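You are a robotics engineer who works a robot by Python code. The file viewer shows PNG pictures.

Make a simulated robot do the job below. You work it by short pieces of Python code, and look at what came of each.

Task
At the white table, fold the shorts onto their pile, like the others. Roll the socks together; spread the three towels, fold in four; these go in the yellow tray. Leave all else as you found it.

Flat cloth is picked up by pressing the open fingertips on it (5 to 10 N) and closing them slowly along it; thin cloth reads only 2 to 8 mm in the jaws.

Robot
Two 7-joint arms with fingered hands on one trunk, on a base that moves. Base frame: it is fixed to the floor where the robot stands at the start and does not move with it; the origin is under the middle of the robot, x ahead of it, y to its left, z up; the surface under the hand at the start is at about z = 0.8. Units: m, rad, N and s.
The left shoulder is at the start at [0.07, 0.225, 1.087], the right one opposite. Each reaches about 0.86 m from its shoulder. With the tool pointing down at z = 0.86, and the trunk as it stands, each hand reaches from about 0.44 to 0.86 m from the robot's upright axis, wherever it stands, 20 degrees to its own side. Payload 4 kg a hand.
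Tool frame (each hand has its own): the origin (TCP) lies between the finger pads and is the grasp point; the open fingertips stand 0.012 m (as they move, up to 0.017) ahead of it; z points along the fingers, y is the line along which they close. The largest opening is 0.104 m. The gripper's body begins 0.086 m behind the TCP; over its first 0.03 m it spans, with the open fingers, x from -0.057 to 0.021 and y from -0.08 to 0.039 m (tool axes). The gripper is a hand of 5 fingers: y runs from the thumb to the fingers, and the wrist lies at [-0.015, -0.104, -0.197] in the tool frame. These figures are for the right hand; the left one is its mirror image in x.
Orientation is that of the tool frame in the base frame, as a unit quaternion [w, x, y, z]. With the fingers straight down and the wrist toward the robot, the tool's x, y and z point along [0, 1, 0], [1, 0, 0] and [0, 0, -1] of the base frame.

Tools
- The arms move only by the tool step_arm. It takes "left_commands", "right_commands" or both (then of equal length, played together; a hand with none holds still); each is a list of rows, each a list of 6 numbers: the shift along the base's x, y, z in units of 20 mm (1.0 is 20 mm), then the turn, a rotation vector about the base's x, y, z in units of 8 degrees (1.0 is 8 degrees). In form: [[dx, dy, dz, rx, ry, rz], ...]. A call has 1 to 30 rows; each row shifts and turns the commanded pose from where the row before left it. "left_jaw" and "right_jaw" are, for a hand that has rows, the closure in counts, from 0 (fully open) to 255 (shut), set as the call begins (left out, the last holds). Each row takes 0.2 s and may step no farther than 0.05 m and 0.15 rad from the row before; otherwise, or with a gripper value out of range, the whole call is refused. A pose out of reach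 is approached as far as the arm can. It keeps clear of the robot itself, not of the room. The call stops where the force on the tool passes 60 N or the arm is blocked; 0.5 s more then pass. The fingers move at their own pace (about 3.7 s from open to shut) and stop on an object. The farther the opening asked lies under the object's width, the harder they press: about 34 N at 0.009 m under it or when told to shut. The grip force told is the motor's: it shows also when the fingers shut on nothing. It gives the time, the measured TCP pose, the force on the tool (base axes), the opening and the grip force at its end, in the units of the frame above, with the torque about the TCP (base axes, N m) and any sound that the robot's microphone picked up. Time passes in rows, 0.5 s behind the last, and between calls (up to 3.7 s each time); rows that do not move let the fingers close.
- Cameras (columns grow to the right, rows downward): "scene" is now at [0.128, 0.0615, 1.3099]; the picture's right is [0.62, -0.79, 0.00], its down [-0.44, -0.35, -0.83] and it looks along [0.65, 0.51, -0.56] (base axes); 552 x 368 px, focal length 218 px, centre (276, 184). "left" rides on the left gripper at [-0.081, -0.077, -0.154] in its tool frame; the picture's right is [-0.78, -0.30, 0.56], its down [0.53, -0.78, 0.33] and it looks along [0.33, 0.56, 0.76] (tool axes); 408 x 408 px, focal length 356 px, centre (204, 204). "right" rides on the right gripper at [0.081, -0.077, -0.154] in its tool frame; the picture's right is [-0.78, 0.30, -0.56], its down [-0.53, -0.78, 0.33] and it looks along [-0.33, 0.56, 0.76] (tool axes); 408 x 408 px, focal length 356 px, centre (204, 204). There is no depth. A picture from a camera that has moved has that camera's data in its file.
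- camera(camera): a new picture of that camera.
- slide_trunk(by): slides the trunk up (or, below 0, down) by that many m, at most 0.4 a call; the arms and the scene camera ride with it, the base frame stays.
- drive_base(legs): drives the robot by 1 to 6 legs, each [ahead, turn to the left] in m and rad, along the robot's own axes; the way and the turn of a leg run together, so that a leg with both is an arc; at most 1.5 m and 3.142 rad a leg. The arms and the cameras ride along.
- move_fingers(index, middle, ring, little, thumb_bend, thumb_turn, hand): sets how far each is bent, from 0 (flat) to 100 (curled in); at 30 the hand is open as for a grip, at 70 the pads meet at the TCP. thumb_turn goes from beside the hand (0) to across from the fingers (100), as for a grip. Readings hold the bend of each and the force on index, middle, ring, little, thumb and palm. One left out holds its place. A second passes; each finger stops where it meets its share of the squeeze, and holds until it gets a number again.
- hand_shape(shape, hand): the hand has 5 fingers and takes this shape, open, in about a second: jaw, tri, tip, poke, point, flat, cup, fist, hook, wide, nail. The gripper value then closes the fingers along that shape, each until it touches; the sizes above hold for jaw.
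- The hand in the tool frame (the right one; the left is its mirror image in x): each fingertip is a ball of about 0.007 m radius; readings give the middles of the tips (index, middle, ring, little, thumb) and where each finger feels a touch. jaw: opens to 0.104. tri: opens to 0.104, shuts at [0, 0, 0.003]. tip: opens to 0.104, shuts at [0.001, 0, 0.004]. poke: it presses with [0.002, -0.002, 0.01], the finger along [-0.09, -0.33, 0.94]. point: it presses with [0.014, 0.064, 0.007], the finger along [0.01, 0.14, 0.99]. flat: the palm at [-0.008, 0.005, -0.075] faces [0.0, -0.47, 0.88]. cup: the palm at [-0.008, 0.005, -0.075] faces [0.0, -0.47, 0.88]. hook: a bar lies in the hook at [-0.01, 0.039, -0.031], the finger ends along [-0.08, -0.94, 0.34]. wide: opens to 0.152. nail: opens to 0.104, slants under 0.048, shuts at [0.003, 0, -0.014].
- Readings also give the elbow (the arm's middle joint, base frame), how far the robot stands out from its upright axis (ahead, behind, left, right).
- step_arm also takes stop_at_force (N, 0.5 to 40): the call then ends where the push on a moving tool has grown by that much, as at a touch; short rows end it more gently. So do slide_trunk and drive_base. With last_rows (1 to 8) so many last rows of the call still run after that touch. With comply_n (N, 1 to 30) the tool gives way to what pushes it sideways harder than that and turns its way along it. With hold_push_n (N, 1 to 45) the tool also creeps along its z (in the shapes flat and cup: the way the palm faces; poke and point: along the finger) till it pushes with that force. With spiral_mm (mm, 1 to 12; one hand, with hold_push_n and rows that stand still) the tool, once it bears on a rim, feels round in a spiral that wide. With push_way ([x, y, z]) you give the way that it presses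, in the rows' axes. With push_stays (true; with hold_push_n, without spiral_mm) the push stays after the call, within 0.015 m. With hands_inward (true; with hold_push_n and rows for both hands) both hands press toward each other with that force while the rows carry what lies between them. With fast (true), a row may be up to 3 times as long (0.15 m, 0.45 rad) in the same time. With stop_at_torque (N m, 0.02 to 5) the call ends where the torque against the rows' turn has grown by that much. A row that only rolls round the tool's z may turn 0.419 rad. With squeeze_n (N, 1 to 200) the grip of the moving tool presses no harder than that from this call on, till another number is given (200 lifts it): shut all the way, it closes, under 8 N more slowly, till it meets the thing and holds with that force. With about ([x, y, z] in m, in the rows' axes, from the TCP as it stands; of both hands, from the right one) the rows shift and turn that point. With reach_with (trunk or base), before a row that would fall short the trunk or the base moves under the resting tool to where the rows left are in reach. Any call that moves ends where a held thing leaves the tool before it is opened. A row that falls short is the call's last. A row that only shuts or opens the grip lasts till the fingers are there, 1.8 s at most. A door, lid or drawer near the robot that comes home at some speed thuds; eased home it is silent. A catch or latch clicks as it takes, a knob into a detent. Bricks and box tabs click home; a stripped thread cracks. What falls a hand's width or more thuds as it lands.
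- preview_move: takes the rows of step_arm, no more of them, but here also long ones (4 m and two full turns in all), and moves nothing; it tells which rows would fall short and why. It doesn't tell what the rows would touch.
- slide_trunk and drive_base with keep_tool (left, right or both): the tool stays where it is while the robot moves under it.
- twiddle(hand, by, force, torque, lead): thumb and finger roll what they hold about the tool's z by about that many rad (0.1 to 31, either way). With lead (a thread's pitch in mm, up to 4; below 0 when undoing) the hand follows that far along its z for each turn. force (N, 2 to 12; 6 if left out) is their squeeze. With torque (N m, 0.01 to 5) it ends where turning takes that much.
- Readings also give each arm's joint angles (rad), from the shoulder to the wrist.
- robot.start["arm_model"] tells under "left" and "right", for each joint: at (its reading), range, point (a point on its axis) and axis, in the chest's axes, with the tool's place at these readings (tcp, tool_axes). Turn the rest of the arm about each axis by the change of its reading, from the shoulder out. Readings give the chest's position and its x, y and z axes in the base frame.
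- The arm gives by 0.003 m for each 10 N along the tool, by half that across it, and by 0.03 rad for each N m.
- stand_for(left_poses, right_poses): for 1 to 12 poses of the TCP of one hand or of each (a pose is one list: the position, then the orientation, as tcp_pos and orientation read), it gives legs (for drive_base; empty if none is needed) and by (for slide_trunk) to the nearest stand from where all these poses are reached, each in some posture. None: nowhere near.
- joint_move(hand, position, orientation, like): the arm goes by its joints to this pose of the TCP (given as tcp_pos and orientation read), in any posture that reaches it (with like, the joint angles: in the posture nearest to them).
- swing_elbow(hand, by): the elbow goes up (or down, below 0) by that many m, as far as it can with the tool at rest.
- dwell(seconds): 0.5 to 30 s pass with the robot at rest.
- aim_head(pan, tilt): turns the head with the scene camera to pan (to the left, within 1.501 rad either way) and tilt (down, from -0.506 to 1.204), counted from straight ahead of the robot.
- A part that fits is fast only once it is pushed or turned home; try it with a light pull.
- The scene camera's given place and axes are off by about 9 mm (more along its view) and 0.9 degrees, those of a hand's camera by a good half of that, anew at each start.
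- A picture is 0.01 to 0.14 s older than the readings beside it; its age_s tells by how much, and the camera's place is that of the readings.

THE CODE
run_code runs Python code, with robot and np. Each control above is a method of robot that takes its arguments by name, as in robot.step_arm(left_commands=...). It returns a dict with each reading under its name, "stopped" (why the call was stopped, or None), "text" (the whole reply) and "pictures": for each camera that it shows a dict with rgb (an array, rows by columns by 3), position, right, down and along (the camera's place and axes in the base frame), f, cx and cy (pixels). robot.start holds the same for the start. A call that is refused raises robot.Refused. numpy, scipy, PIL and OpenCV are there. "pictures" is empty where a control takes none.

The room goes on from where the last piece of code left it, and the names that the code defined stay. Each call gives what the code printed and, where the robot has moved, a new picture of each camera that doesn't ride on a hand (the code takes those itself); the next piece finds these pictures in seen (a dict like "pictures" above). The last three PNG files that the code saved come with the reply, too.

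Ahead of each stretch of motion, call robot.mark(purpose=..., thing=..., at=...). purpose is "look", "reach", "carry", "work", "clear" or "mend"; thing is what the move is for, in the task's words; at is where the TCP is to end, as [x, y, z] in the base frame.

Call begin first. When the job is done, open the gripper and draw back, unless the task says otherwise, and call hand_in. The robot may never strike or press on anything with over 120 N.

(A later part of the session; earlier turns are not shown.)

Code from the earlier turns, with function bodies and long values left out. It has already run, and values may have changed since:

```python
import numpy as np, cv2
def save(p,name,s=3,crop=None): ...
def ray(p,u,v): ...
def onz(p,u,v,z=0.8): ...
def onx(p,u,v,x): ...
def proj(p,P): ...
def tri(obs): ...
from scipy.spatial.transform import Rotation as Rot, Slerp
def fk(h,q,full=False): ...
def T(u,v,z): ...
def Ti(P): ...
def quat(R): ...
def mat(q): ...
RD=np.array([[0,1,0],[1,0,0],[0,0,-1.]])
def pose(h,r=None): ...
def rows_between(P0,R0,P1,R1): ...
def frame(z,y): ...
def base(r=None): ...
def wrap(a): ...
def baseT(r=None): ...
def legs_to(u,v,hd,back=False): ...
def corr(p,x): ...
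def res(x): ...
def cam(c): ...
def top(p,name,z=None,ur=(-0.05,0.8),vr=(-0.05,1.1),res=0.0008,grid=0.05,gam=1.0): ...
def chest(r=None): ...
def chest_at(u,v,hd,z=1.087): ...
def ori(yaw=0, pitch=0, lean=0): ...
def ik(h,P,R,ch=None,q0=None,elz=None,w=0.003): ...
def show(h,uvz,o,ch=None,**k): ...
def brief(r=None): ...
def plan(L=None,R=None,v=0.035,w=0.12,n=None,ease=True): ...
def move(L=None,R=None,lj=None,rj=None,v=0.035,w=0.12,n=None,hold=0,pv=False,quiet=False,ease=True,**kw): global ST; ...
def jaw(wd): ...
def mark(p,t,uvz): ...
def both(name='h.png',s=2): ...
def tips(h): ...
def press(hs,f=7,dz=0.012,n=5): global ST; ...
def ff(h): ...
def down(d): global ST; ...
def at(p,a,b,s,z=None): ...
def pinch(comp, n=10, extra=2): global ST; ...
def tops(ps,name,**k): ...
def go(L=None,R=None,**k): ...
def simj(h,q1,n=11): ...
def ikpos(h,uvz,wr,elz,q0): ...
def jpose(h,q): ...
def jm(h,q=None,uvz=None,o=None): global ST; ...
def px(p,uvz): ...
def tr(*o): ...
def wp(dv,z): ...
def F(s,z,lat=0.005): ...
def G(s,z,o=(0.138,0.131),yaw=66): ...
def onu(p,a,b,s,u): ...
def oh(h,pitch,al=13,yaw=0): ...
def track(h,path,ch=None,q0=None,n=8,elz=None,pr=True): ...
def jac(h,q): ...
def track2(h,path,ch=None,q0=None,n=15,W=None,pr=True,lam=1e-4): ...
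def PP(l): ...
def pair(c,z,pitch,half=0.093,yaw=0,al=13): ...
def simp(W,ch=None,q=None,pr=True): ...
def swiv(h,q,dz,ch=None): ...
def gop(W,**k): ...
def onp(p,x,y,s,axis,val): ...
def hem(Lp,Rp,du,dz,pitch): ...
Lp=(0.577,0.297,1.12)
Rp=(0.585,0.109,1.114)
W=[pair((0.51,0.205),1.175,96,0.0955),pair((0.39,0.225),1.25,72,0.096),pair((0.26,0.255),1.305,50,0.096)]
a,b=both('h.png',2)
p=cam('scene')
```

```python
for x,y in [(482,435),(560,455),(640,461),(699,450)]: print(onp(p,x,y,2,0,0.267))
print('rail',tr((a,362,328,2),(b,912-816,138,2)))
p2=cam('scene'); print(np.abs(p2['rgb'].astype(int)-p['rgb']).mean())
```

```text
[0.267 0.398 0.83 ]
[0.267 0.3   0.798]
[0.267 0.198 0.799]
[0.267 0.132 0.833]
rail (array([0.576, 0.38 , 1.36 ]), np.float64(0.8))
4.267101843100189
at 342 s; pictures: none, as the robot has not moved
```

```python
vs=0.245; hf=0.096
WA=[pair((0.45,vs),1.318,50,hf),pair((0.545,vs),1.312,50,hf)]
WB=[pair((0.533,vs),1.288,50,hf),pair((0.49,vs),1.252,50,hf),pair((0.43,vs),1.195,50,hf)]
q=simp(WA+WB,pr=False)
ch2=chest_at(-0.43,0.276,0.4,1.085)
# base backing with the tool kept = tool moving forward in the old chest frame
q=simp([pair((0.43+0.241,vs),1.195,50,hf)],None,q)
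WC=[pair((0.25,vs),1.015,50,hf),pair((0.12,vs),0.885,50,hf),pair((0.065,vs),0.826,50,hf),pair((0.04,vs),0.87,40,hf)]
q=simp(WC,ch2,q)
def pairy(c,z,pitch,half=0.093,yaw=0,dy=11):
    d=np.array([-np.sin(np.radians(yaw)),np.cos(np.radians(yaw))])
    return {h:((c[0]+s*half*d[0],c[1]+s*half*d[1],z),ori(yaw,pitch,0)@RD.T@Rot.from_euler('z',-s*dy,degrees=True).as_matrix()@RD) for h,s in (('left',1),('right',-1))}
WD=[pairy((0.29,vs),0.81,0),pairy((0.33,vs),1.08,40,yaw=-25),pairy((0.08,vs+0.11),0.83,50,yaw=-25),pairy((0.06,vs+0.11),0.9,20,yaw=-10),pairy((0.19,vs+0.06),0.81,0,yaw=65),pairy((0.19,vs+0.06),1.0,30,yaw=10)]
q=simp(WD,ch2,q)
```

```text
left [0.67 0.34 1.2 ] q [ 1.76  0.24 -1.41  0.81  0.63 -0.5   1.04] err 0.000 el [0.2  0.55 1.15] wr [0.46 0.4  1.24] minel 1.14
right [0.67 0.15 1.2 ] q [ 1.81  0.32 -1.51  0.85  0.73 -0.46  1.02] err 0.000 el [ 0.19 -0.05  1.16] wr [0.46 0.09 1.24] minel 1.15
left [0.25 0.34 1.01] q [ 1.35  0.63 -1.39  1.87 -0.05 -1.03  1.57] err 0.000 el [-0.09  0.68  1.03] wr [0.04 0.4  1.06] minel 1.03
left [0.12 0.34 0.88] q [ 1.01  0.72 -1.54  2.19 -0.51 -1.28  1.74] err 0.000 el [-0.14  0.71  0.95] wr [-0.09  0.4   0.93] minel 0.95
left [0.07 0.34 0.83] q [ 0.85  0.72 -1.65  2.22 -0.75 -1.36  1.81] err 0.000 el [-0.17  0.71  0.91] wr [-0.15  0.4   0.87] minel 0.91
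left [0.04 0.34 0.87] q [ 0.95  0.74 -1.55  2.42 -0.39 -1.48  1.65] err 0.000 el [-0.15  0.71  0.94] wr [-0.16  0.4   0.95] minel 0.91
right [0.25 0.15 1.01] q [ 1.37  0.82 -1.41  1.92 -0.03 -0.92  1.61] err 0.000 el [-0.12 -0.18  1.04] wr [0.04 0.09 1.06] minel 1.04
right [0.12 0.15 0.88] q [ 1.    0.95 -1.53  2.25 -0.54 -1.15  1.83] err 0.000 el [-0.18 -0.2   0.97] wr [-0.09  0.09  0.93] minel 0.97
right [0.06 0.15 0.83] q [ 0.82  0.95 -1.63  2.27 -0.8  -1.24  1.92] err 0.000 el [-0.21 -0.21  0.94] wr [-0.15  0.09  0.87] minel 0.94
right [0.04 0.15 0.87] q [ 0.95  1.01 -1.56  2.49 -0.4  -1.31  1.74] err 0.000 el [-0.2  -0.22  0.97] wr [-0.16  0.09  0.95] minel 0.94
left [0.29 0.34 0.81] q [ 1.38  0.28 -1.47  1.06  0.98 -1.    0.71] err 0.000 el [-0.04  0.57  1.03] wr [0.19 0.37 1.01] minel 0.94
left [0.37 0.33 1.08] q [ 1.58  0.4  -1.3   1.08  1.24 -0.49  0.08] err 0.000 el [-0.05  0.61  1.09] wr [0.2  0.45 1.17] minel 0.94
left [0.12 0.44 0.83] q [ 0.2   0.9  -0.58  2.04 -0.15 -0.2   0.86] err 0.000 el [-0.3   0.75  0.88] wr [-0.06  0.56  0.88] minel 0.88
left [0.08 0.45 0.9 ] q [ 0.8   0.99 -0.82  2.34  0.6  -1.2   0.78] err 0.000 el [-0.22  0.77  0.96] wr [-0.08  0.51  1.05] minel 0.88
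left [0.11 0.34 0.81] q [ 0.86  0.09 -0.93  1.65  0.07 -2.23  1.65] err 0.000 el [-0.1   0.52  0.88] wr [0.03 0.27 1.01] minel 0.88
left [0.17 0.4  1.  ] q [ 1.15  0.55 -0.96  2.06  0.28 -1.62  0.95] err 0.000 el [-0.09  0.66  0.98] wr [-0.01  0.4   1.12] minel 0.88
right [0.29 0.15 0.81] q [ 1.44  0.45 -1.58  1.15  1.1  -0.92  0.68] err 0.000 el [-0.05 -0.07  1.04] wr [0.19 0.12 1.01] minel 0.98
right [0.29 0.16 1.08] q [ 1.77  0.41 -1.61  1.55  0.43 -1.48  1.37] err 0.000 el [-0.05 -0.06  1.15] wr [0.09 0.22 1.17] minel 0.98
right [0.04 0.27 0.83] q [ 1.29  0.02 -2.04  1.94 -0.06 -2.32  1.92] err 0.000 el [-0.04  0.07  0.98] wr [-0.17  0.33  0.88] minel 0.98
right [0.04 0.26 0.9 ] q [ 1.43  0.36 -1.57  2.24  0.47 -1.88  1.65] err 0.000 el [-0.05 -0.04  1.04] wr [-0.12  0.26  1.05] minel 0.98
right [0.27 0.27 0.81] q [ 1.42  0.02 -1.44  0.4   1.97 -1.14 -1.1 ] err 0.001 el [-0.03  0.07  1.04] wr [0.26 0.16 1.01] minel 0.98
right [0.21 0.21 1.  ] q [ 1.67  0.68 -1.58  1.91  0.6  -1.01  1.16] err 0.000 el [-0.09 -0.14  1.11] wr [0.03 0.15 1.12] minel 0.98
at 342 s; pictures: none, as the robot has not moved
```

```python
mark('work','towels',(0.43,vs+hf,1.195))
gop(WA,v=0.025,hold=2,quiet=True)
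p0=cam('scene'); save(p0,'s0.png',2)
gop(WB,v=0.02)
p=cam('scene'); save(p,'s.png',2)
```

```text
t 349.5 stopped None base [-0.189  0.276  0.471] chest z 1.0843
  left tcp [0.4296 0.341  1.1947] F [-0.9 -0.   2. ] w 0.0 gf 33.9 ff [0.1, 0.1, 0.1, 0.1, 0.0, 0.0] el [0.14 0.7  1.15] q [ 1.79  0.7  -1.34  2.    0.47 -1.2   1.43]
  right tcp [0.4303 0.149  1.1948] F [1.  1.4 1.4] w 0.0 gf 34.2 ff [0.0, 0.0, 0.1, 0.0, 0.0, 0.0] el [ 0.11 -0.18  1.15] q [ 1.85  0.81 -1.39  2.02  0.52 -1.13  1.41]
  >> left joints allow a turn about the tool's z of: [0.873, -1.92]
  >> right joints allow a turn about the tool's z of: [1.92, -0.698]
at 350 s; pictures: scene, s0.png, s.png
```

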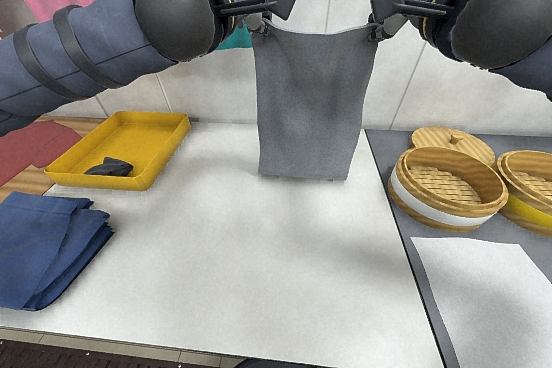

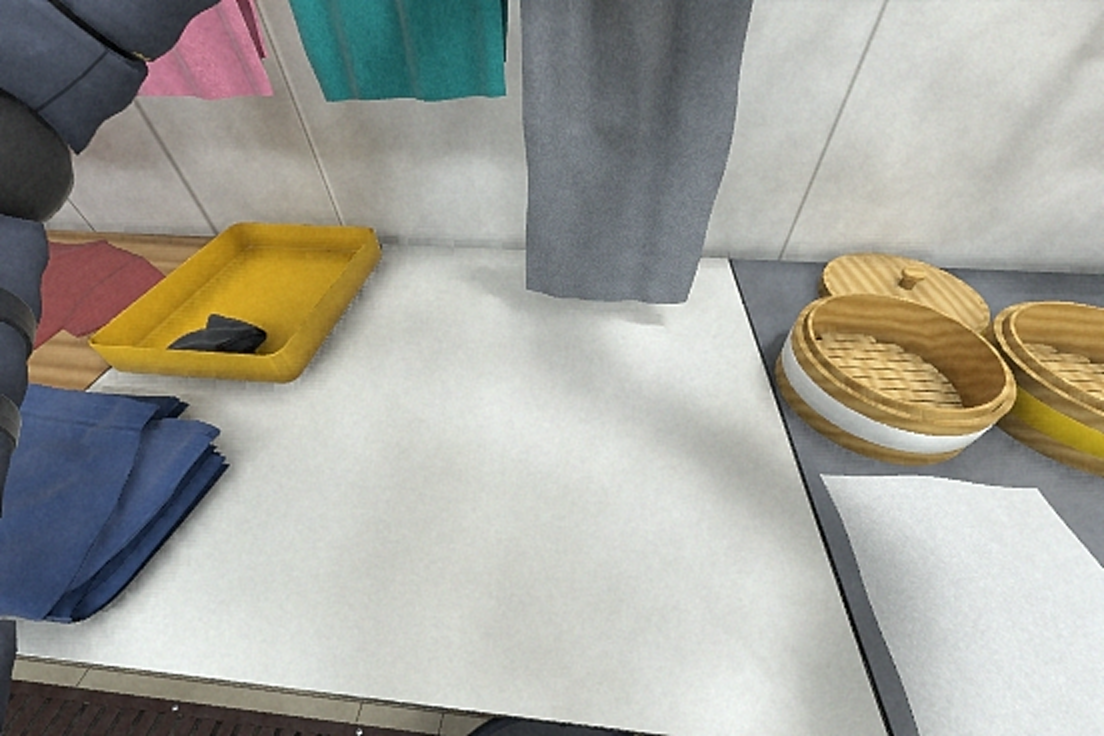

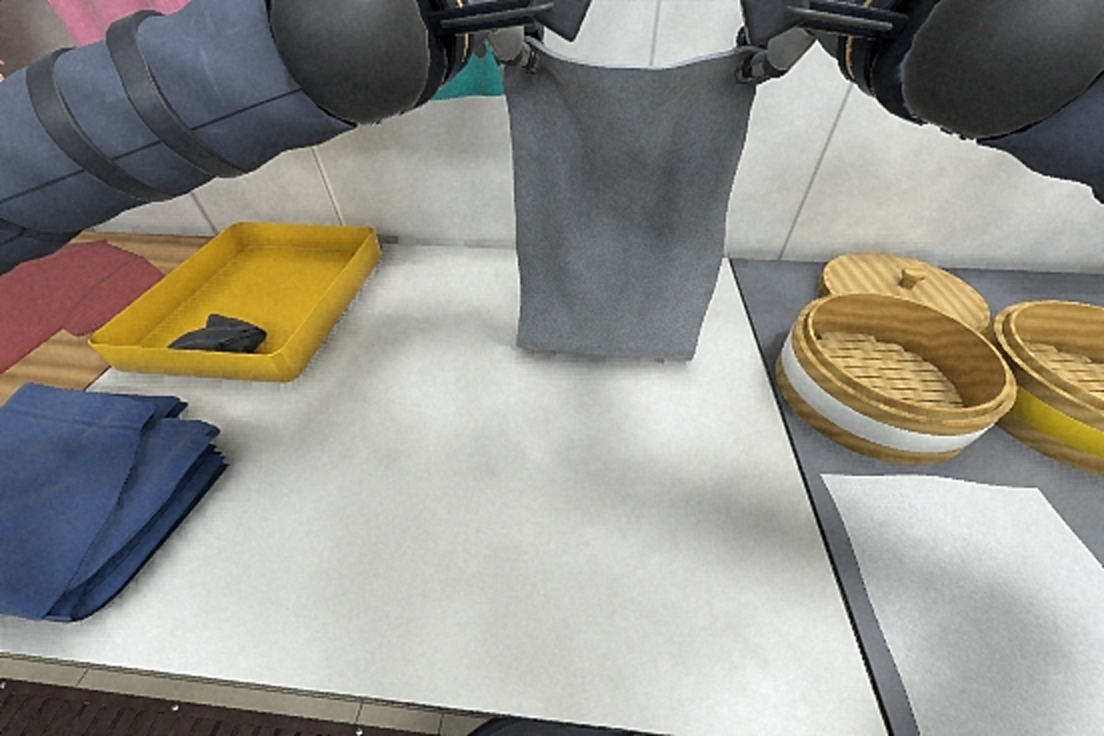

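```python
ST=robot.drive_base(legs=[[-0.24,0]],keep_tool='both'); brief()
mark('work','towels',(0.11,vs+hf,0.875))
gop([pair((0.25,vs),1.013,50,hf),pair((0.125,vs),0.885,50,hf)],v=0.03)
a,b=both('h.png',2); p=cam('scene'); save(p,'s.png',2); top(p,'t.png',z=0.805,ur=(-0.05,0.65),vr=(0,0.5),res=0.001)
```

```text
t 357.5 stopped None base [-0.432  0.275 -0.503] chest z 1.0858
  left tcp [0.4334 0.3382 1.1944] F [-0.7 -0.3  1.6] w 0.0 gf 33.6 ff [0.0, 0.1, 0.0, 0.1, 0.0, 0.1] el [-0.04  0.56  1.15] q [ 1.76  0.24 -1.39  0.85  0.58 -0.55  1.07]
  right tcp [0.4325 0.1462 1.1953] F [-0.8  2.2  2.4] w 0.0 gf 33.9 ff [0.1, 0.0, 0.0, 0.1, 0.1, 0.1] el [-0.05 -0.05  1.16] q [ 1.8   0.38 -1.48  0.92  0.69 -0.49  1.04]
t 362.3 stopped None base [-0.432  0.275 -0.503] chest z 1.0856
  left tcp [0.1228 0.34   0.8863] F [-1.3 -0.1  1.5] w 0.0 gf 34.0 ff [0.1, 0.0, 0.0, 0.1, 0.0, 0.1] el [-0.14  0.71  0.94] q [ 0.99  0.74 -1.52  2.22 -0.52 -1.29  1.72]
  right tcp [0.1228 0.1472 0.8854] F [1.5 3.3 2.2] w 0.0 gf 33.5 ff [0.0, 0.1, 0.0, 0.0, 0.0, 0.1] el [-0.19 -0.21  0.97] q [ 0.96  0.95 -1.49  2.27 -0.55 -1.15  1.8 ]
  >> left joints allow a turn about the tool's z of: [5.76, -1.745]
  >> right joints allow a turn about the tool's z of: [1.92, -5.585]
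at 363 s; pictures: scene, h.png, s.png, t.png
```

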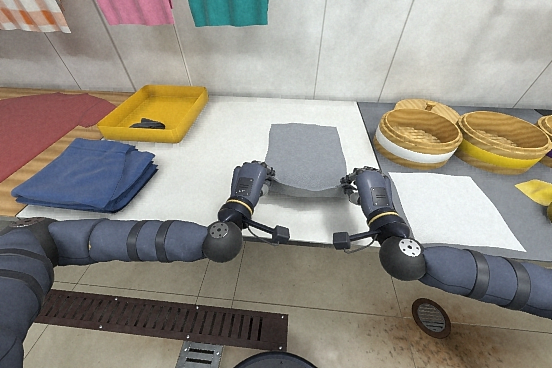

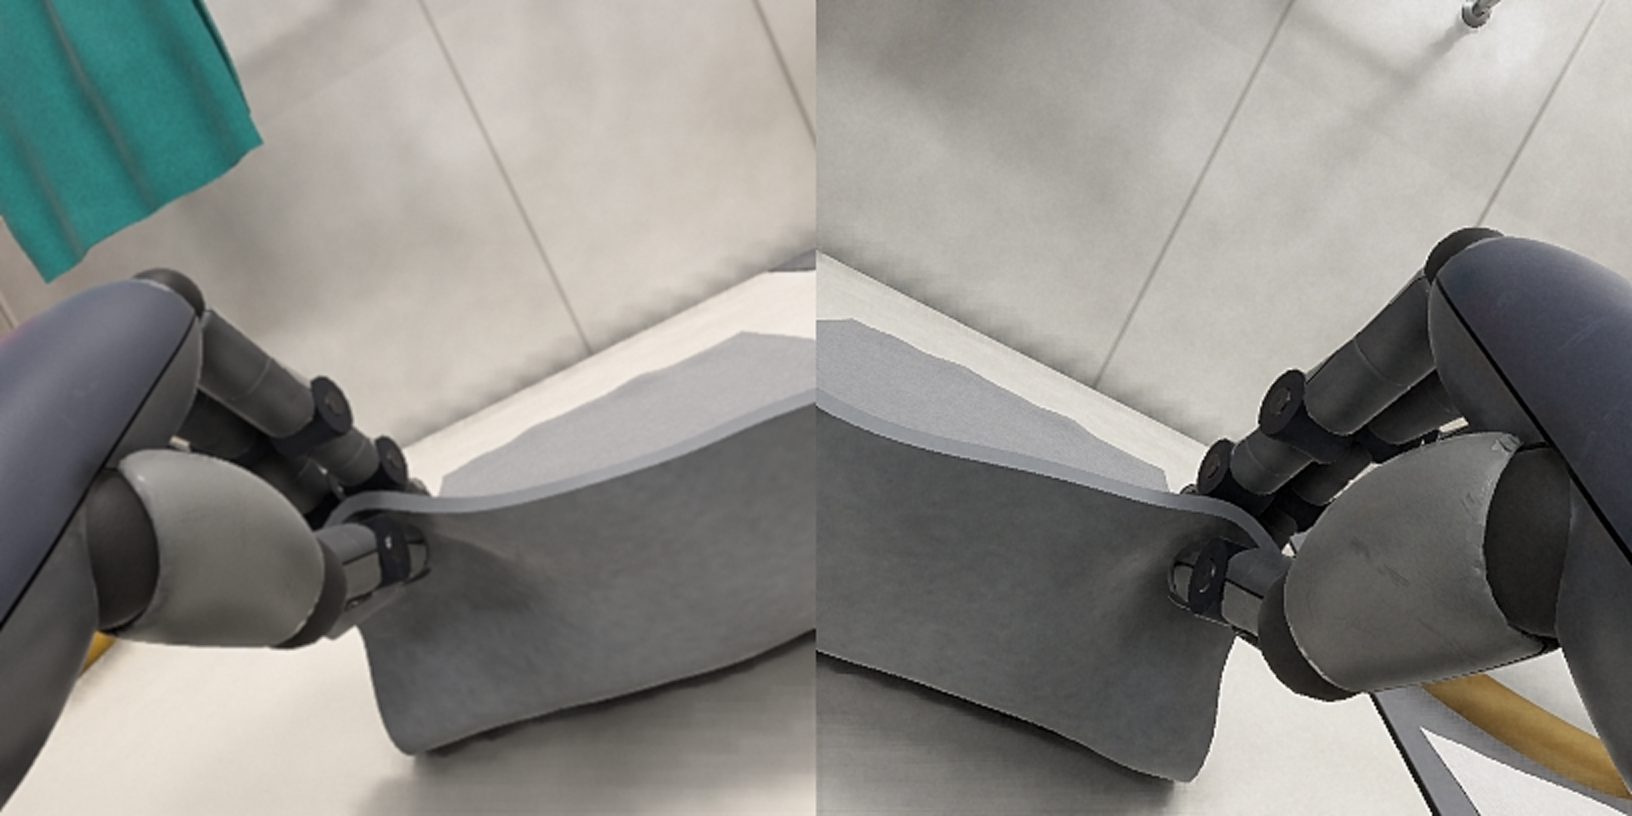

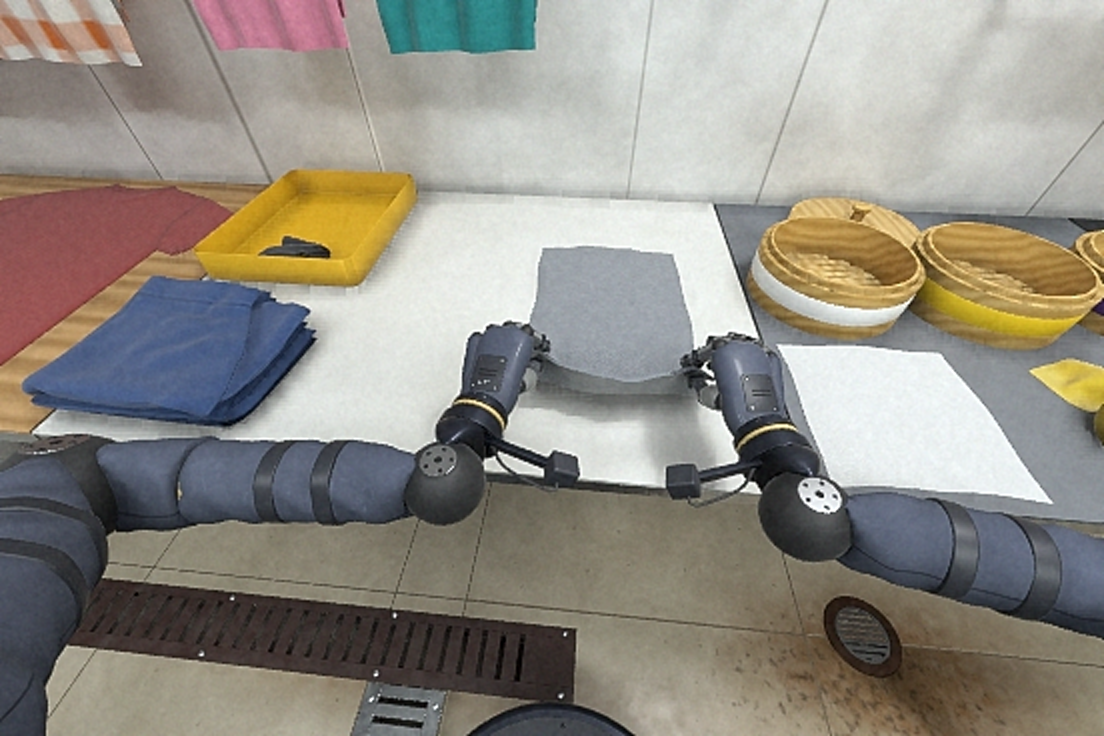

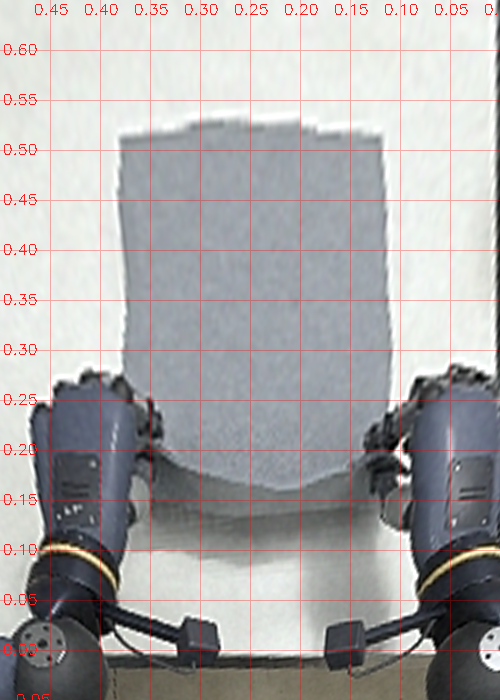

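```python
mark('work','towels',(0.06,vs+0.1,0.826))
gop([pair((0.085,vs),0.852,52,0.099),pair((0.06,vs),0.826,54,0.1)],v=0.018,quiet=True)
mark('clear','towels',(0.02,vs+0.1,0.87))
gop([pair((0.058,vs),0.831,54,0.1)],lj=jaw(0.028),rj=jaw(0.028),n=4,quiet=True)
gop([pair((0.015,vs),0.838,52,0.101),pair((0.015,vs),0.875,42,0.102),pairy((0.13,vs),0.915,18,0.1)],v=0.028)
a,b=both('h.png',2); p=cam('scene'); save(p,'s.png',2); tops([p,a,b],'t.png',z=0.805,ur=(-0.05,0.6),vr=(0.03,0.47),res=0.0008)
```

```text
NOT MOVED: left hand would fall short: row 5 (row 5: joint 4 at its end (1 is at the shoulder); short by 0.016 m and 0.105 rad; another posture of the arm reaches the last pose; with reach_with the robot looks for a place from which the rows are in reach)
right hand would fall short: row 4, 5 (row 4: joint 4 at its end (1 is at the shoulder); short by 0.017 m and 0.087 rad; another posture of the arm reaches the last pose; with reach_with the robot looks for a place from which the rows are in reach)
left fingertips at the last pose, as now bent (base frame): [[0.515, 0.541, 0.917], [0.52, 0.557, 0.918], [0.524, 0.573, 0.923], [0.527, 0.587, 0.936], [0.476, 0.561, 0.905]]
right fingertips at the last pose, as now bent (base frame): [[0.487, 0.363, 0.917], [0.489, 0.346, 0.918], [0.487, 0.33, 0.922], [0.486, 0.315, 0.937], [0.446, 0.355, 0.905]]
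Traceback (most recent call last):
  File "code116", line 5, in <module>
    gop([pair((0.015,vs),0.838,52,0.101),pair((0.015,vs),0.875,42,0.102),pairy((0.13,vs),0.915,18,0.1)],v=0.028)
    ~~~^^^^^^^^^^^^^^^^^^^^^^^^^^^^^^^^^^^^^^^^^^^^^^^^^^^^^^^^^^^^^^^^^^^^^^^^^^^^^^^^^^^^^^^^^^^^^^^^^^^^^^^^^
  File "code107", line 1, in gop
    def gop(W,**k): go(L=[w['left'] for w in W],R=[w['right'] for w in W],**k)
                    ~~^^^^^^^^^^^^^^^^^^^^^^^^^^^^^^^^^^^^^^^^^^^^^^^^^^^^^^^^
  File "code44", line 17, in go
    print('NOT MOVED:',t); raise RuntimeError('short')
                           ^^^^^^^^^^^^^^^^^^^^^^^^^^^
RuntimeError: short
at 366 s; pictures: scene
```

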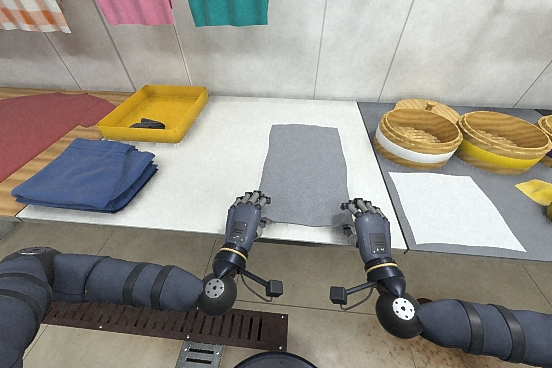

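```python
brief()
gop([pair((0.02,vs),0.836,55,0.101),pair((0.028,vs),0.868,55,0.102),pair((0.10,vs),0.895,40,0.102,al=8),pairy((0.17,vs),0.91,18,0.1)],v=0.028)
a,b=both('h.png',2); p=cam('scene'); save(p,'s.png',2); tops([p,a,b],'t.png',z=0.805,ur=(-0.05,0.6),vr=(0.03,0.47),res=0.0008)
```

```text
t 365.5 stopped None base [-0.432  0.275 -0.503] chest z 1.0854
  left tcp [0.0588 0.3455 0.8305] F [ 0.3 -0.3  1.6] w 0.0288 gf 0.1 ff [0.0, 0.0, 0.0, 0.0, 0.0, 0.0] el [-0.18  0.71  0.91] q [ 0.8   0.76 -1.66  2.25 -0.89 -1.38  1.82]
  right tcp [0.0583 0.145  0.8313] F [1.5 1.9 2. ] w 0.0295 gf 0.1 ff [0.1, 0.1, 0.1, 0.0, 0.0, 0.0] el [-0.22 -0.21  0.93] q [ 0.75  0.96 -1.61  2.29 -0.95 -1.26  1.92]
  >> left joints allow a turn about the tool's z of: [2.094, -1.92]
  >> right joints allow a turn about the tool's z of: [2.094, -1.92]
t 368.1 stopped None base [-0.432  0.275 -0.503] chest z 1.0867
  left tcp [0.1697 0.3445 0.9102] F [-1.2 -0.5  0.4] w 0.0288 gf 0.1 ff [0.0, 0.0, 0.0, 0.0, 0.0, 0.0] el [-0.08  0.67  1.02] q [ 1.3   0.61 -1.31  1.99  0.52 -1.38  1.13]
  right tcp [0.1697 0.145  0.9096] F [-2.4 -0.9  1.3] w 0.0291 gf 0.1 ff [0.0, 0.0, 0.0, 0.0, 0.0, 0.0] el [-0.12 -0.17  1.04] q [ 1.37  0.8  -1.39  2.04  0.58 -1.24  1.13]
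  >> left joints allow a turn about the tool's z of: [3.84, -1.92]
  >> right joints allow a turn about the tool's z of: [2.094, -3.665]
at 368 s; pictures: scene, h.png, s.png, t.png
```

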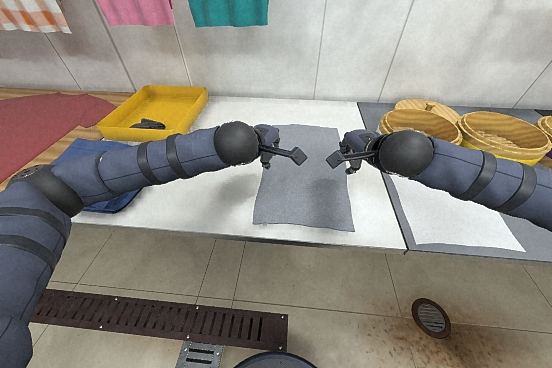

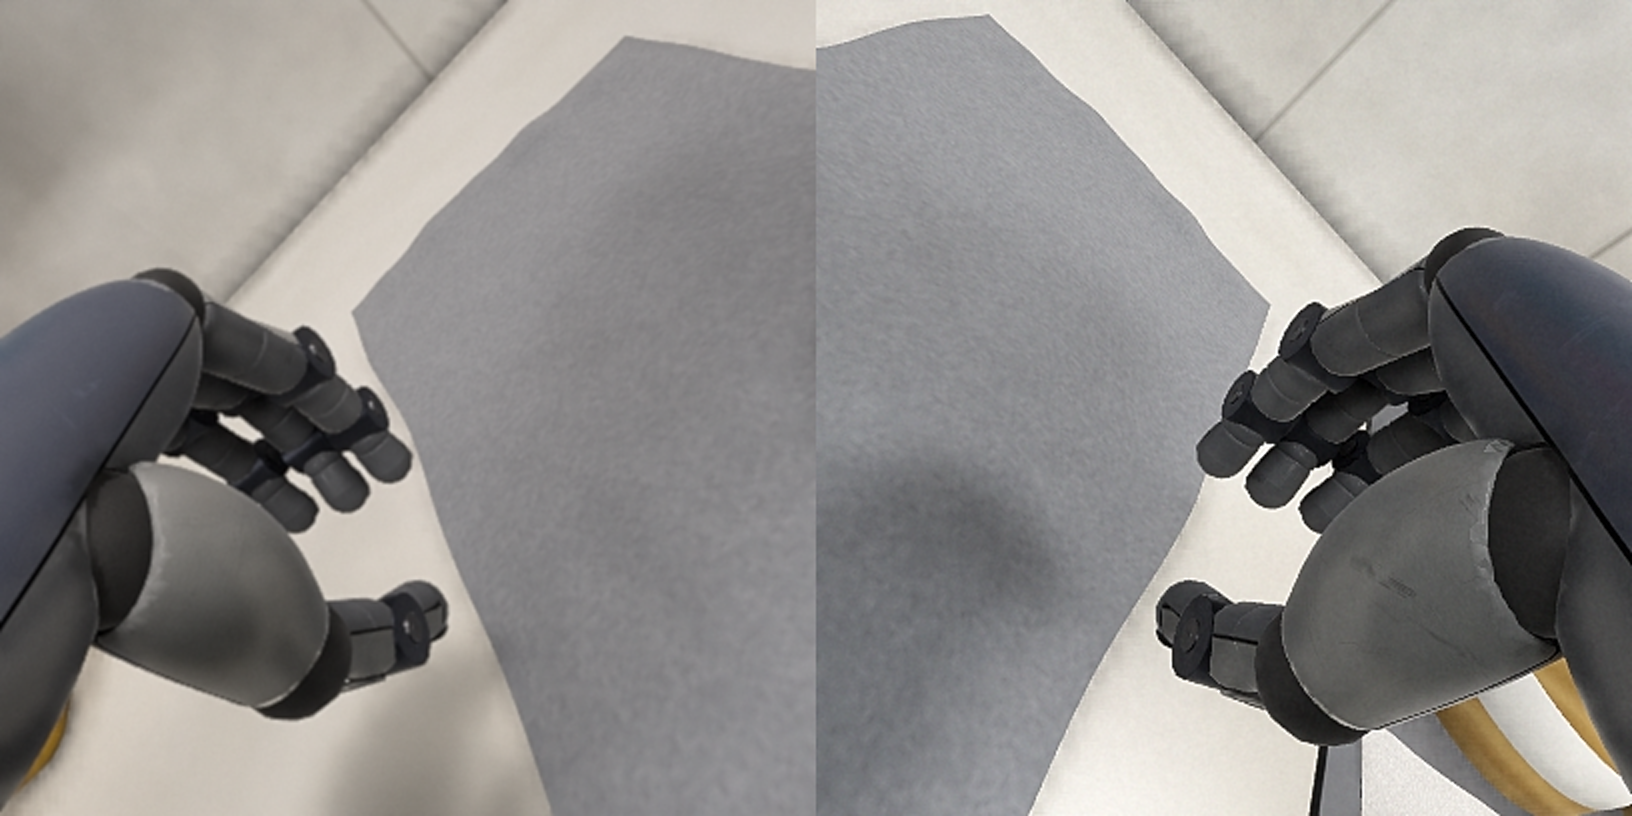

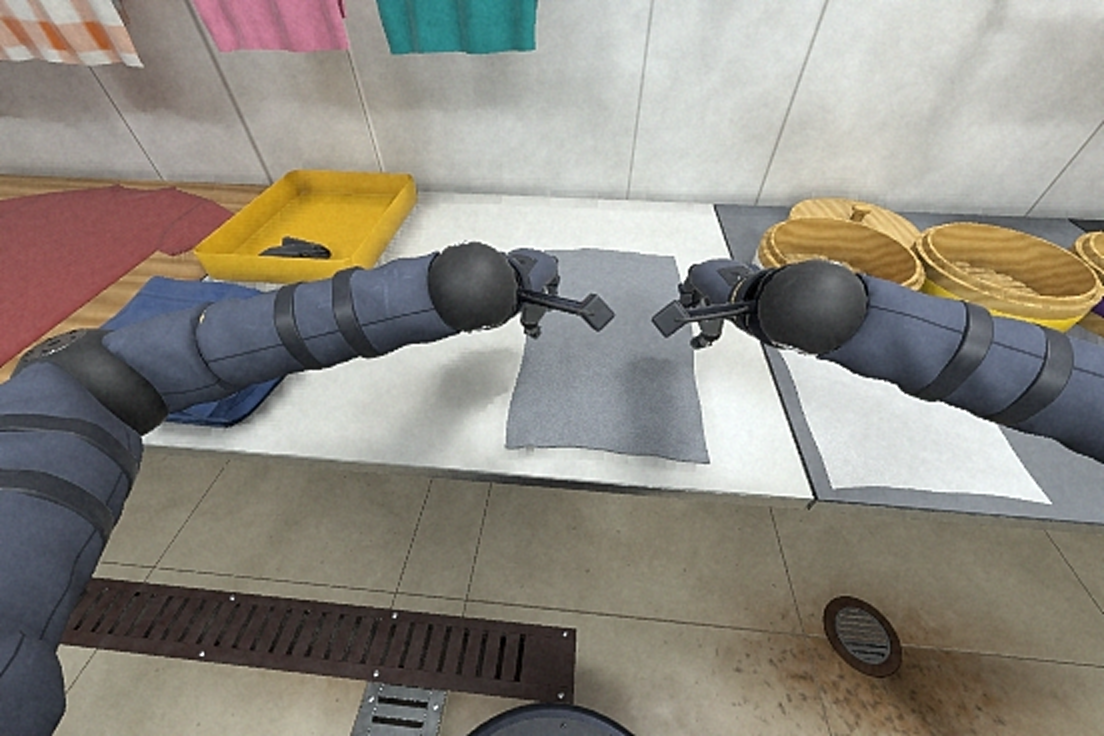

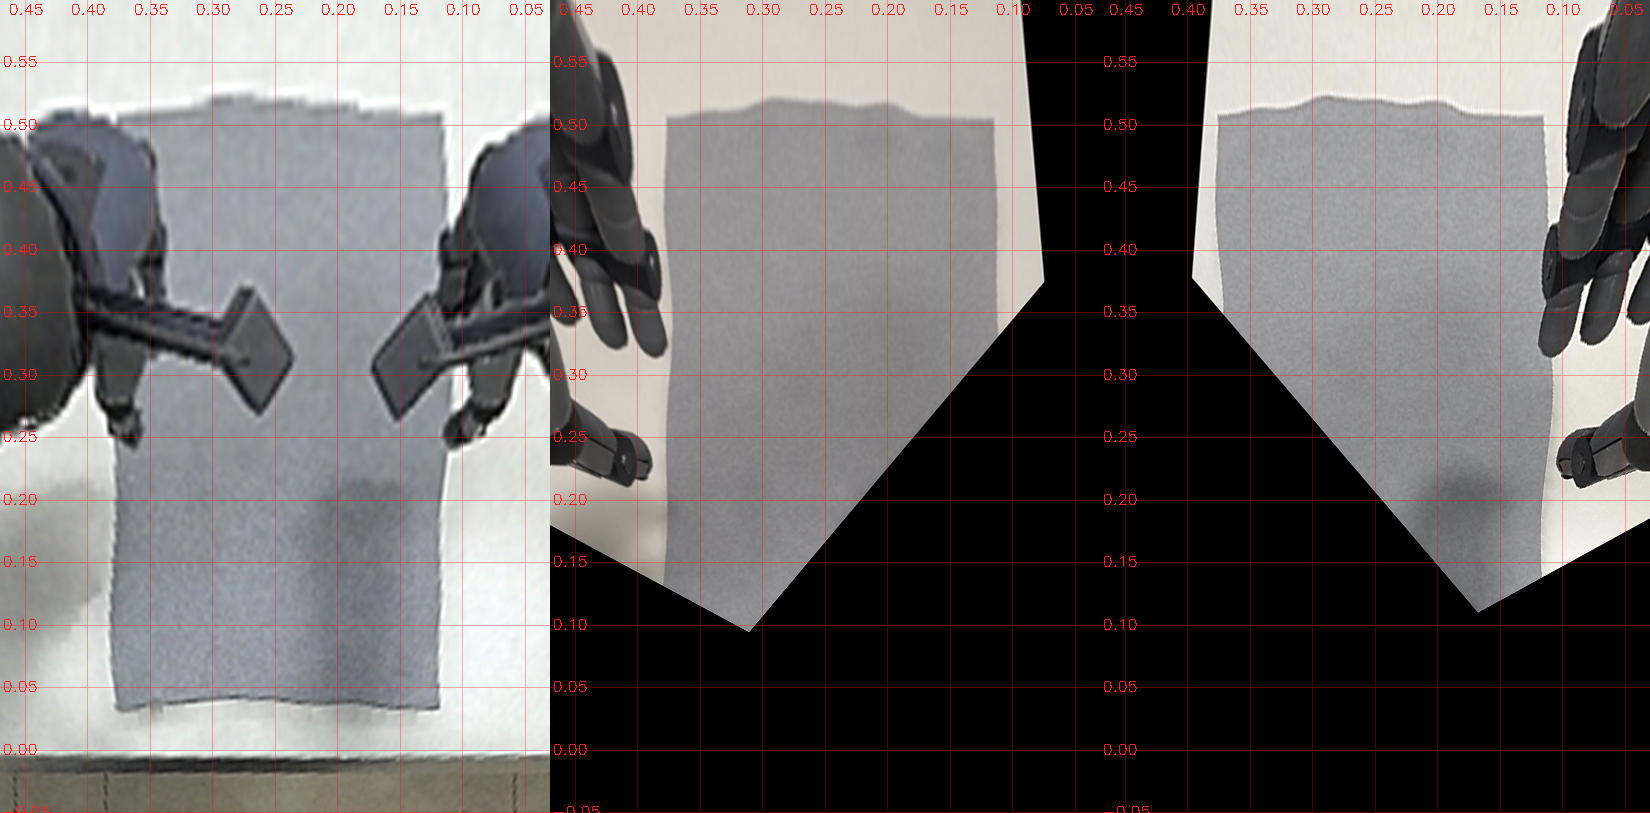

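```python
def chk(W,ch,q,name=''):
    print('--',name); return simp(W,ch,q)
hf=0.101
q=chk([pairy((0.272,0.245),0.81,0,hf,0,9),pairy((0.33,0.27),1.07,30,hf,5,9),pairy((0.40,0.33),1.06,45,hf,12,9),pairy((0.17,0.28),0.83,48,hf,12,9),pairy((0.13,0.275),0.86,46,hf,12,9),pairy((0.16,0.275),0.93,10,0.115,0,9)],None,None,'fold1')
ch3=chest_at(-0.2,0.66,-30,1.085)
q3=chk([pairy((0.28,0.3),0.88,0,0.092,-70,12),pairy((0.28,0.3),0.81,0,0.092,-78,12),pairy((0.28,0.32),0.98,10,0.092,-65,12),pairy((0.33,0.4),1.0,30,0.092,-35,12)],ch3,q,'pick2')
ch4=chest_at(-0.2,0.66,8,1.085)
q4=chk([pairy((0.55,0.85),1.0,35,0.092,0,12),pairy((0.65,0.855),0.94,45,0.092,0,12),pairy((0.53,0.855),0.85,42,0.092,0,12)],ch4,q3,'tray')
```

```text
-- fold1
left [0.27 0.35 0.81] q [ 1.28  0.37 -1.32  1.26  0.83 -1.13  0.79] err 0.000 el [-0.05  0.6   1.  ] wr [0.17 0.38 1.01] minel 1.00
left [0.32 0.37 1.07] q [ 1.57  0.44 -1.24  1.44  0.56 -1.21  0.92] err 0.000 el [-0.04  0.62  1.09] wr [0.13 0.39 1.19] minel 1.00
left [0.38 0.43 1.06] q [ 1.49  0.47 -1.28  1.35  0.17 -1.03  1.11] err 0.000 el [-0.05  0.63  1.06] wr [0.17 0.42 1.13] minel 1.00
left [0.15 0.38 0.83] q [ 0.96  0.6  -1.56  2.03 -0.52 -1.56  1.53] err 0.000 el [-0.12  0.67  0.92] wr [-0.07  0.36  0.89] minel 0.92
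left [0.11 0.37 0.86] q [ 0.97  0.61 -1.54  2.21 -0.47 -1.7   1.44] err 0.000 el [-0.12  0.67  0.92] wr [-0.1   0.36  0.92] minel 0.92
left [0.16 0.39 0.93] q [ 1.29  0.69 -1.15  1.98  0.74 -1.46  0.99] err 0.000 el [-0.09  0.69  1.02] wr [0.03 0.42 1.11] minel 0.92
right [0.27 0.14 0.81] q [ 1.34  0.51 -1.43  1.32  0.94 -1.04  0.76] err 0.000 el [-0.06 -0.09  1.02] wr [0.17 0.11 1.01] minel 1.02
right [0.34 0.17 1.07] q [ 1.62  0.5  -1.31  1.37  0.77 -0.96  0.74] err 0.000 el [-0.05 -0.09  1.1 ] wr [0.16 0.12 1.19] minel 1.02
right [0.42 0.23 1.06] q [ 1.53  0.27 -1.3   0.99  0.51 -0.5   0.76] err 0.000 el [-0.03 -0.02  1.08] wr [0.22 0.16 1.13] minel 1.02
right [0.19 0.18 0.83] q [ 0.7   0.72 -1.13  1.93 -0.49 -0.76  1.32] err 0.000 el [-0.18 -0.16  0.89] wr [-0.01  0.11  0.89] minel 0.89
right [0.15 0.18 0.86] q [ 0.72  0.81 -1.14  2.13 -0.36 -0.89  1.24] err 0.000 el [-0.19 -0.18  0.91] wr [-0.05  0.1   0.92] minel 0.89
right [0.16 0.16 0.93] q [ 1.21  0.65 -1.05  1.98  0.69 -1.51  0.94] err 0.000 el [-0.09 -0.14  1.  ] wr [0.03 0.13 1.11] minel 0.89
-- pick2
left [0.37 0.33 0.88] q [ 1.34  0.3  -1.18  1.21  1.29 -1.14 -0.08] err 0.000 el [0.28 0.73 1.02] wr [0.37 0.44 1.08] minel 1.02
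left [0.37 0.32 0.81] q [ 1.25  0.22 -1.19  1.03  1.36 -1.05 -0.37] err 0.000 el [0.27 0.71 0.99] wr [0.38 0.42 1.01] minel 0.99
left [0.36 0.36 0.98] q [ 1.41  0.45 -1.1   1.5   1.23 -1.15  0.14] err 0.000 el [0.3  0.78 1.05] wr [0.34 0.49 1.16] minel 0.99
left [0.38 0.48 1.  ] q [ 1.24  0.81 -1.05  2.11  0.55 -1.24  0.88] err 0.000 el [0.29 0.9  1.02] wr [0.25 0.61 1.12] minel 0.99
right [0.19 0.27 0.88] q [ 1.12  0.54 -1.06  1.97  0.6  -1.99  1.49] err 0.000 el [-0.1   0.16  0.97] wr [0.13 0.35 1.08] minel 0.97
right [0.19 0.28 0.81] q [ 1.01  0.49 -1.15  1.93  0.47 -1.98  1.66] err 0.000 el [-0.1   0.18  0.93] wr [0.13 0.37 1.01] minel 0.93
right [0.2  0.28 0.98] q [ 1.32  0.47 -1.05  2.04  0.61 -2.14  1.4 ] err 0.000 el [-0.06  0.17  1.02] wr [0.11 0.39 1.16] minel 0.93
right [0.28 0.32 1.  ] q [ 1.35  0.5  -1.22  2.07  0.36 -1.62  1.14] err 0.000 el [-0.07  0.16  1.03] wr [0.11 0.4  1.12] minel 0.93
-- tray
left [0.55 0.94 1.  ] q [ 1.33  0.62 -1.1   1.35  0.73 -0.69  0.45] err 0.000 el [0.08 1.11 1.03] wr [0.36 0.98 1.1 ] minel 1.02
left [0.65 0.95 0.94] q [ 1.33  0.33 -1.22  0.71  0.79 -0.16  0.28] err 0.000 el [0.13 1.03 1.02] wr [0.44 0.98 1.01] minel 1.01
left [0.53 0.95 0.85] q [ 0.82  0.56 -0.8   1.38  0.25 -0.42  0.52] err 0.000 el [0.03 1.09 0.9 ] wr [0.32 0.98 0.93] minel 0.90
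right [0.55 0.76 1.  ] q [ 1.42  0.2  -1.27  1.31  0.24 -1.19  1.05] err 0.000 el [0.23 0.45 1.04] wr [0.36 0.72 1.1 ] minel 1.03
right [0.65 0.76 0.94] q [ 1.36  0.   -1.34  0.72 -0.1  -0.72  1.27] err 0.000 el [0.22 0.51 1.02] wr [0.44 0.73 1.01] minel 1.02
right [0.53 0.76 0.85] q [ 1.13  0.2  -1.4   1.32 -0.22 -1.1   1.37] err 0.000 el [0.2  0.44 0.95] wr [0.32 0.73 0.93] minel 0.95
at 368 s; pictures: none, as the robot has not moved
```

```python
for cv in (0.3,0.45):
  for phi in (10,20):
    for st in [(-0.2,0.66,-30),(-0.2,0.66,-50),(-0.2,0.74,-30),(-0.2,0.74,-50),(-0.3,0.66,-30)]:
        ch3=chest_at(*st,1.085); Wp=[pairy((0.28,cv),0.81,0,0.092,phi-90,12),pairy((0.28,cv+0.02),0.98,8,0.092,phi-70,12)]
        r=[track2(h,PP([w[h] for w in Wp]),ch3,q[h],n=8,pr=False) for h in ('left','right')]
        print(cv,phi,st,'L q4 %.2f q6 %.2f'%(r[0][0][3],r[0][0][5]),'R q4 %.2f q6 %.2f %.2f q2 %.2f'%(r[1][0][3],r[1][0][5],r[1][1][5],r[1][0][1]))
```

```text
0.3 10 (-0.2, 0.66, -30) L q4 0.99 q6 -1.03 R q4 1.92 q6 -2.02 -2.06 q2 0.47
0.3 10 (-0.2, 0.66, -50) L q4 1.46 q6 -0.99 R q4 1.58 q6 -1.86 -1.87 q2 0.04
0.3 10 (-0.2, 0.74, -30) L q4 0.34 q6 -1.01 R q4 1.85 q6 -1.85 -1.87 q2 0.62
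0.3 10 (-0.2, 0.74, -50) L q4 1.14 q6 -1.00 R q4 1.48 q6 -1.71 -1.71 q2 0.14
0.3 10 (-0.3, 0.66, -30) L q4 -0.44 q6 -1.13 R q4 1.49 q6 -1.86 -1.88 q2 0.25
0.3 20 (-0.2, 0.66, -30) L q4 1.18 q6 -1.01 R q4 1.94 q6 -1.87 -1.87 q2 0.55
0.3 20 (-0.2, 0.66, -50) L q4 1.59 q6 -0.98 R q4 1.61 q6 -1.72 -1.71 q2 0.11
0.3 20 (-0.2, 0.74, -30) L q4 0.73 q6 -0.97 R q4 1.85 q6 -1.69 -1.69 q2 0.69
0.3 20 (-0.2, 0.74, -50) L q4 1.31 q6 -0.99 R q4 1.49 q6 -1.57 -1.55 q2 0.20
0.3 20 (-0.3, 0.66, -30) L q4 0.52 q6 -1.02 R q4 1.52 q6 -1.73 -1.72 q2 0.32
0.45 10 (-0.2, 0.66, -30) L q4 1.52 q6 -1.03 R q4 1.89 q6 -2.27 -2.36 q2 0.10
0.45 10 (-0.2, 0.66, -50) L q4 1.84 q6 -0.87 R q4 1.60 q6 -2.08 -2.13 q2 -0.24
0.45 10 (-0.2, 0.74, -30) L q4 1.28 q6 -1.04 R q4 1.93 q6 -2.15 -2.21 q2 0.31
0.45 10 (-0.2, 0.74, -50) L q4 1.66 q6 -0.95 R q4 1.62 q6 -1.98 -2.00 q2 -0.08
0.45 10 (-0.3, 0.66, -30) L q4 1.02 q6 -1.12 R q4 1.46 q6 -2.05 -2.10 q2 -0.05
0.45 20 (-0.2, 0.66, -30) L q4 1.65 q6 -1.00 R q4 1.95 q6 -2.15 -2.19 q2 0.19
0.45 20 (-0.2, 0.66, -50) L q4 1.95 q6 -0.83 R q4 1.66 q6 -1.96 -1.97 q2 -0.16
0.45 20 (-0.2, 0.74, -30) L q4 1.43 q6 -1.01 R q4 1.98 q6 -2.01 -2.03 q2 0.40
0.45 20 (-0.2, 0.74, -50) L q4 1.78 q6 -0.93 R q4 1.66 q6 -1.84 -1.84 q2 -0.00
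0.45 20 (-0.3, 0.66, -30) L q4 1.20 q6 -1.04 R q4 1.53 q6 -1.94 -1.95 q2 0.03
at 368 s; pictures: none, as the robot has not moved
```

```python
mark('reach','towels',(0.272,0.346,0.81))
hf=0.101
gop([pairy((0.255,0.245),0.865,4,hf,0,9),pairy((0.272,0.245),0.824,0,hf,0,9)],lj=jaw(0.042),rj=jaw(0.042),v=0.028,quiet=True)
down({h:ST[h+'_tcp_pos'][2]-0.809 for h in ('left','right')})
print(tips('left').round(3)[[0,1,2,4]],tips('right').round(3)[[0,1,2,4]])
a,b=both('h0.png',2)
```

```text
left z 0.8144 ff [0.1 0.  0.  0.  0.  0. ] F [0.9, -0.3, 8.1]
right z 0.8143 ff [0.  0.1 0.1 0.1 0.  0. ] F [-2.2, 0.1, 11.0]
[[0.299 0.335 0.811]
 [0.302 0.351 0.81 ]
 [0.305 0.369 0.815]
 [0.244 0.35  0.811]] [[0.299 0.155 0.81 ]
 [0.303 0.138 0.811]
 [0.305 0.121 0.814]
 [0.244 0.139 0.81 ]]
at 371 s; pictures: scene, h0.png
```

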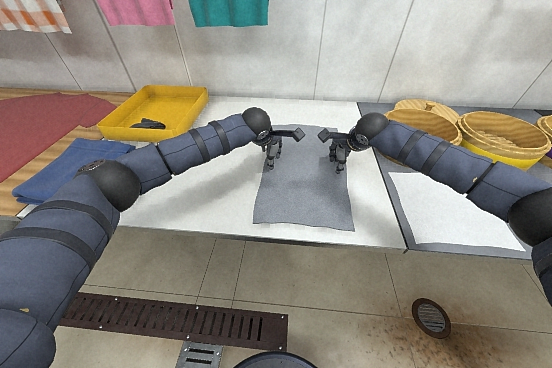

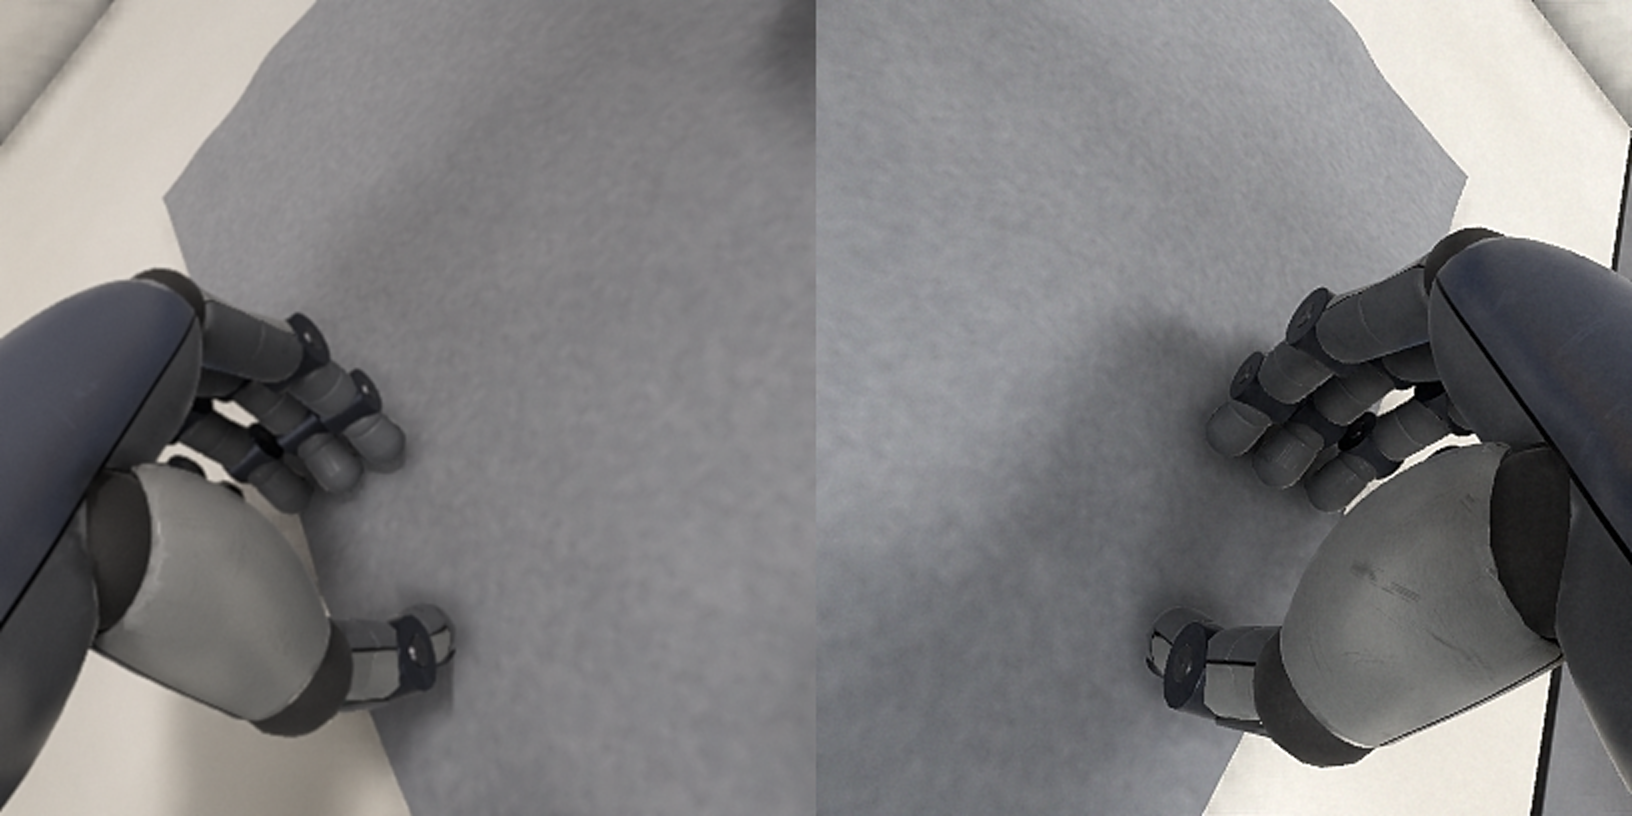

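```python
pinch({'left':0.0,'right':0.0},n=8,extra=1)
a,b=both('h0.png',2)
mark('work','towels',(0.37,0.43,1.065))
gop([pairy((0.274,0.245),0.92,8,hf,0,9),pairy((0.295,0.26),1.055,28,hf,5,9),pairy((0.39,0.335),1.065,44,hf,17,9)],v=0.028,hold=2)
a,b=both('h.png',2); p=cam('scene'); save(p,'s.png',4,(160,20,420,220))
```

```text
t 374.7 stopped None base [-0.432  0.275 -0.503] chest z 1.0849
  left tcp [0.2722 0.3451 0.8148] F [-0.3 -1.1  7.9] w 0.0 gf 34.3 ff [0.0, 0.0, 0.1, 0.0, 0.0, 0.0] el [-0.05  0.6   1.  ] q [ 1.3   0.37 -1.34  1.26  0.83 -1.13  0.8 ]
  right tcp [0.2724 0.1449 0.8149] F [-2.1  1.2 11.5] w 0.0 gf 34.4 ff [0.0, 0.0, 0.1, 0.1, 0.0, 0.0] el [-0.07 -0.09  1.02] q [ 1.35  0.51 -1.42  1.32  0.94 -1.04  0.75]
  >> left joints allow a turn about the tool's z of: [1.222, -1.396]
  >> right joints allow a turn about the tool's z of: [1.571, -1.222]
t 378.5 stopped None base [-0.432  0.275 -0.503] chest z 1.0842
  left tcp [0.3613 0.4325 1.059 ] F [-1.3 -3.1  0. ] w 0.0 gf 33.7 ff [0.0, 0.1, 0.0, 0.0, 0.0, 0.0] el [-0.06  0.63  1.07] q [ 1.52  0.47 -1.33  1.41  0.19 -1.18  1.17]
  right tcp [0.4202 0.2388 1.0604] F [-1.9  5.6  1.1] w 0.0 gf 34.0 ff [0.0, 0.0, 0.1, 0.1, 0.1, 0.1] el [-0.04 -0.02  1.08] q [ 1.56  0.27 -1.32  0.94  0.77 -0.44  0.52]
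  >> left joints allow a turn about the tool's z of: [1.92, -1.571]
  >> right joints allow a turn about the tool's z of: [1.396, 0.0]
at 381 s; pictures: scene, h0.png, h.png, s.png
```

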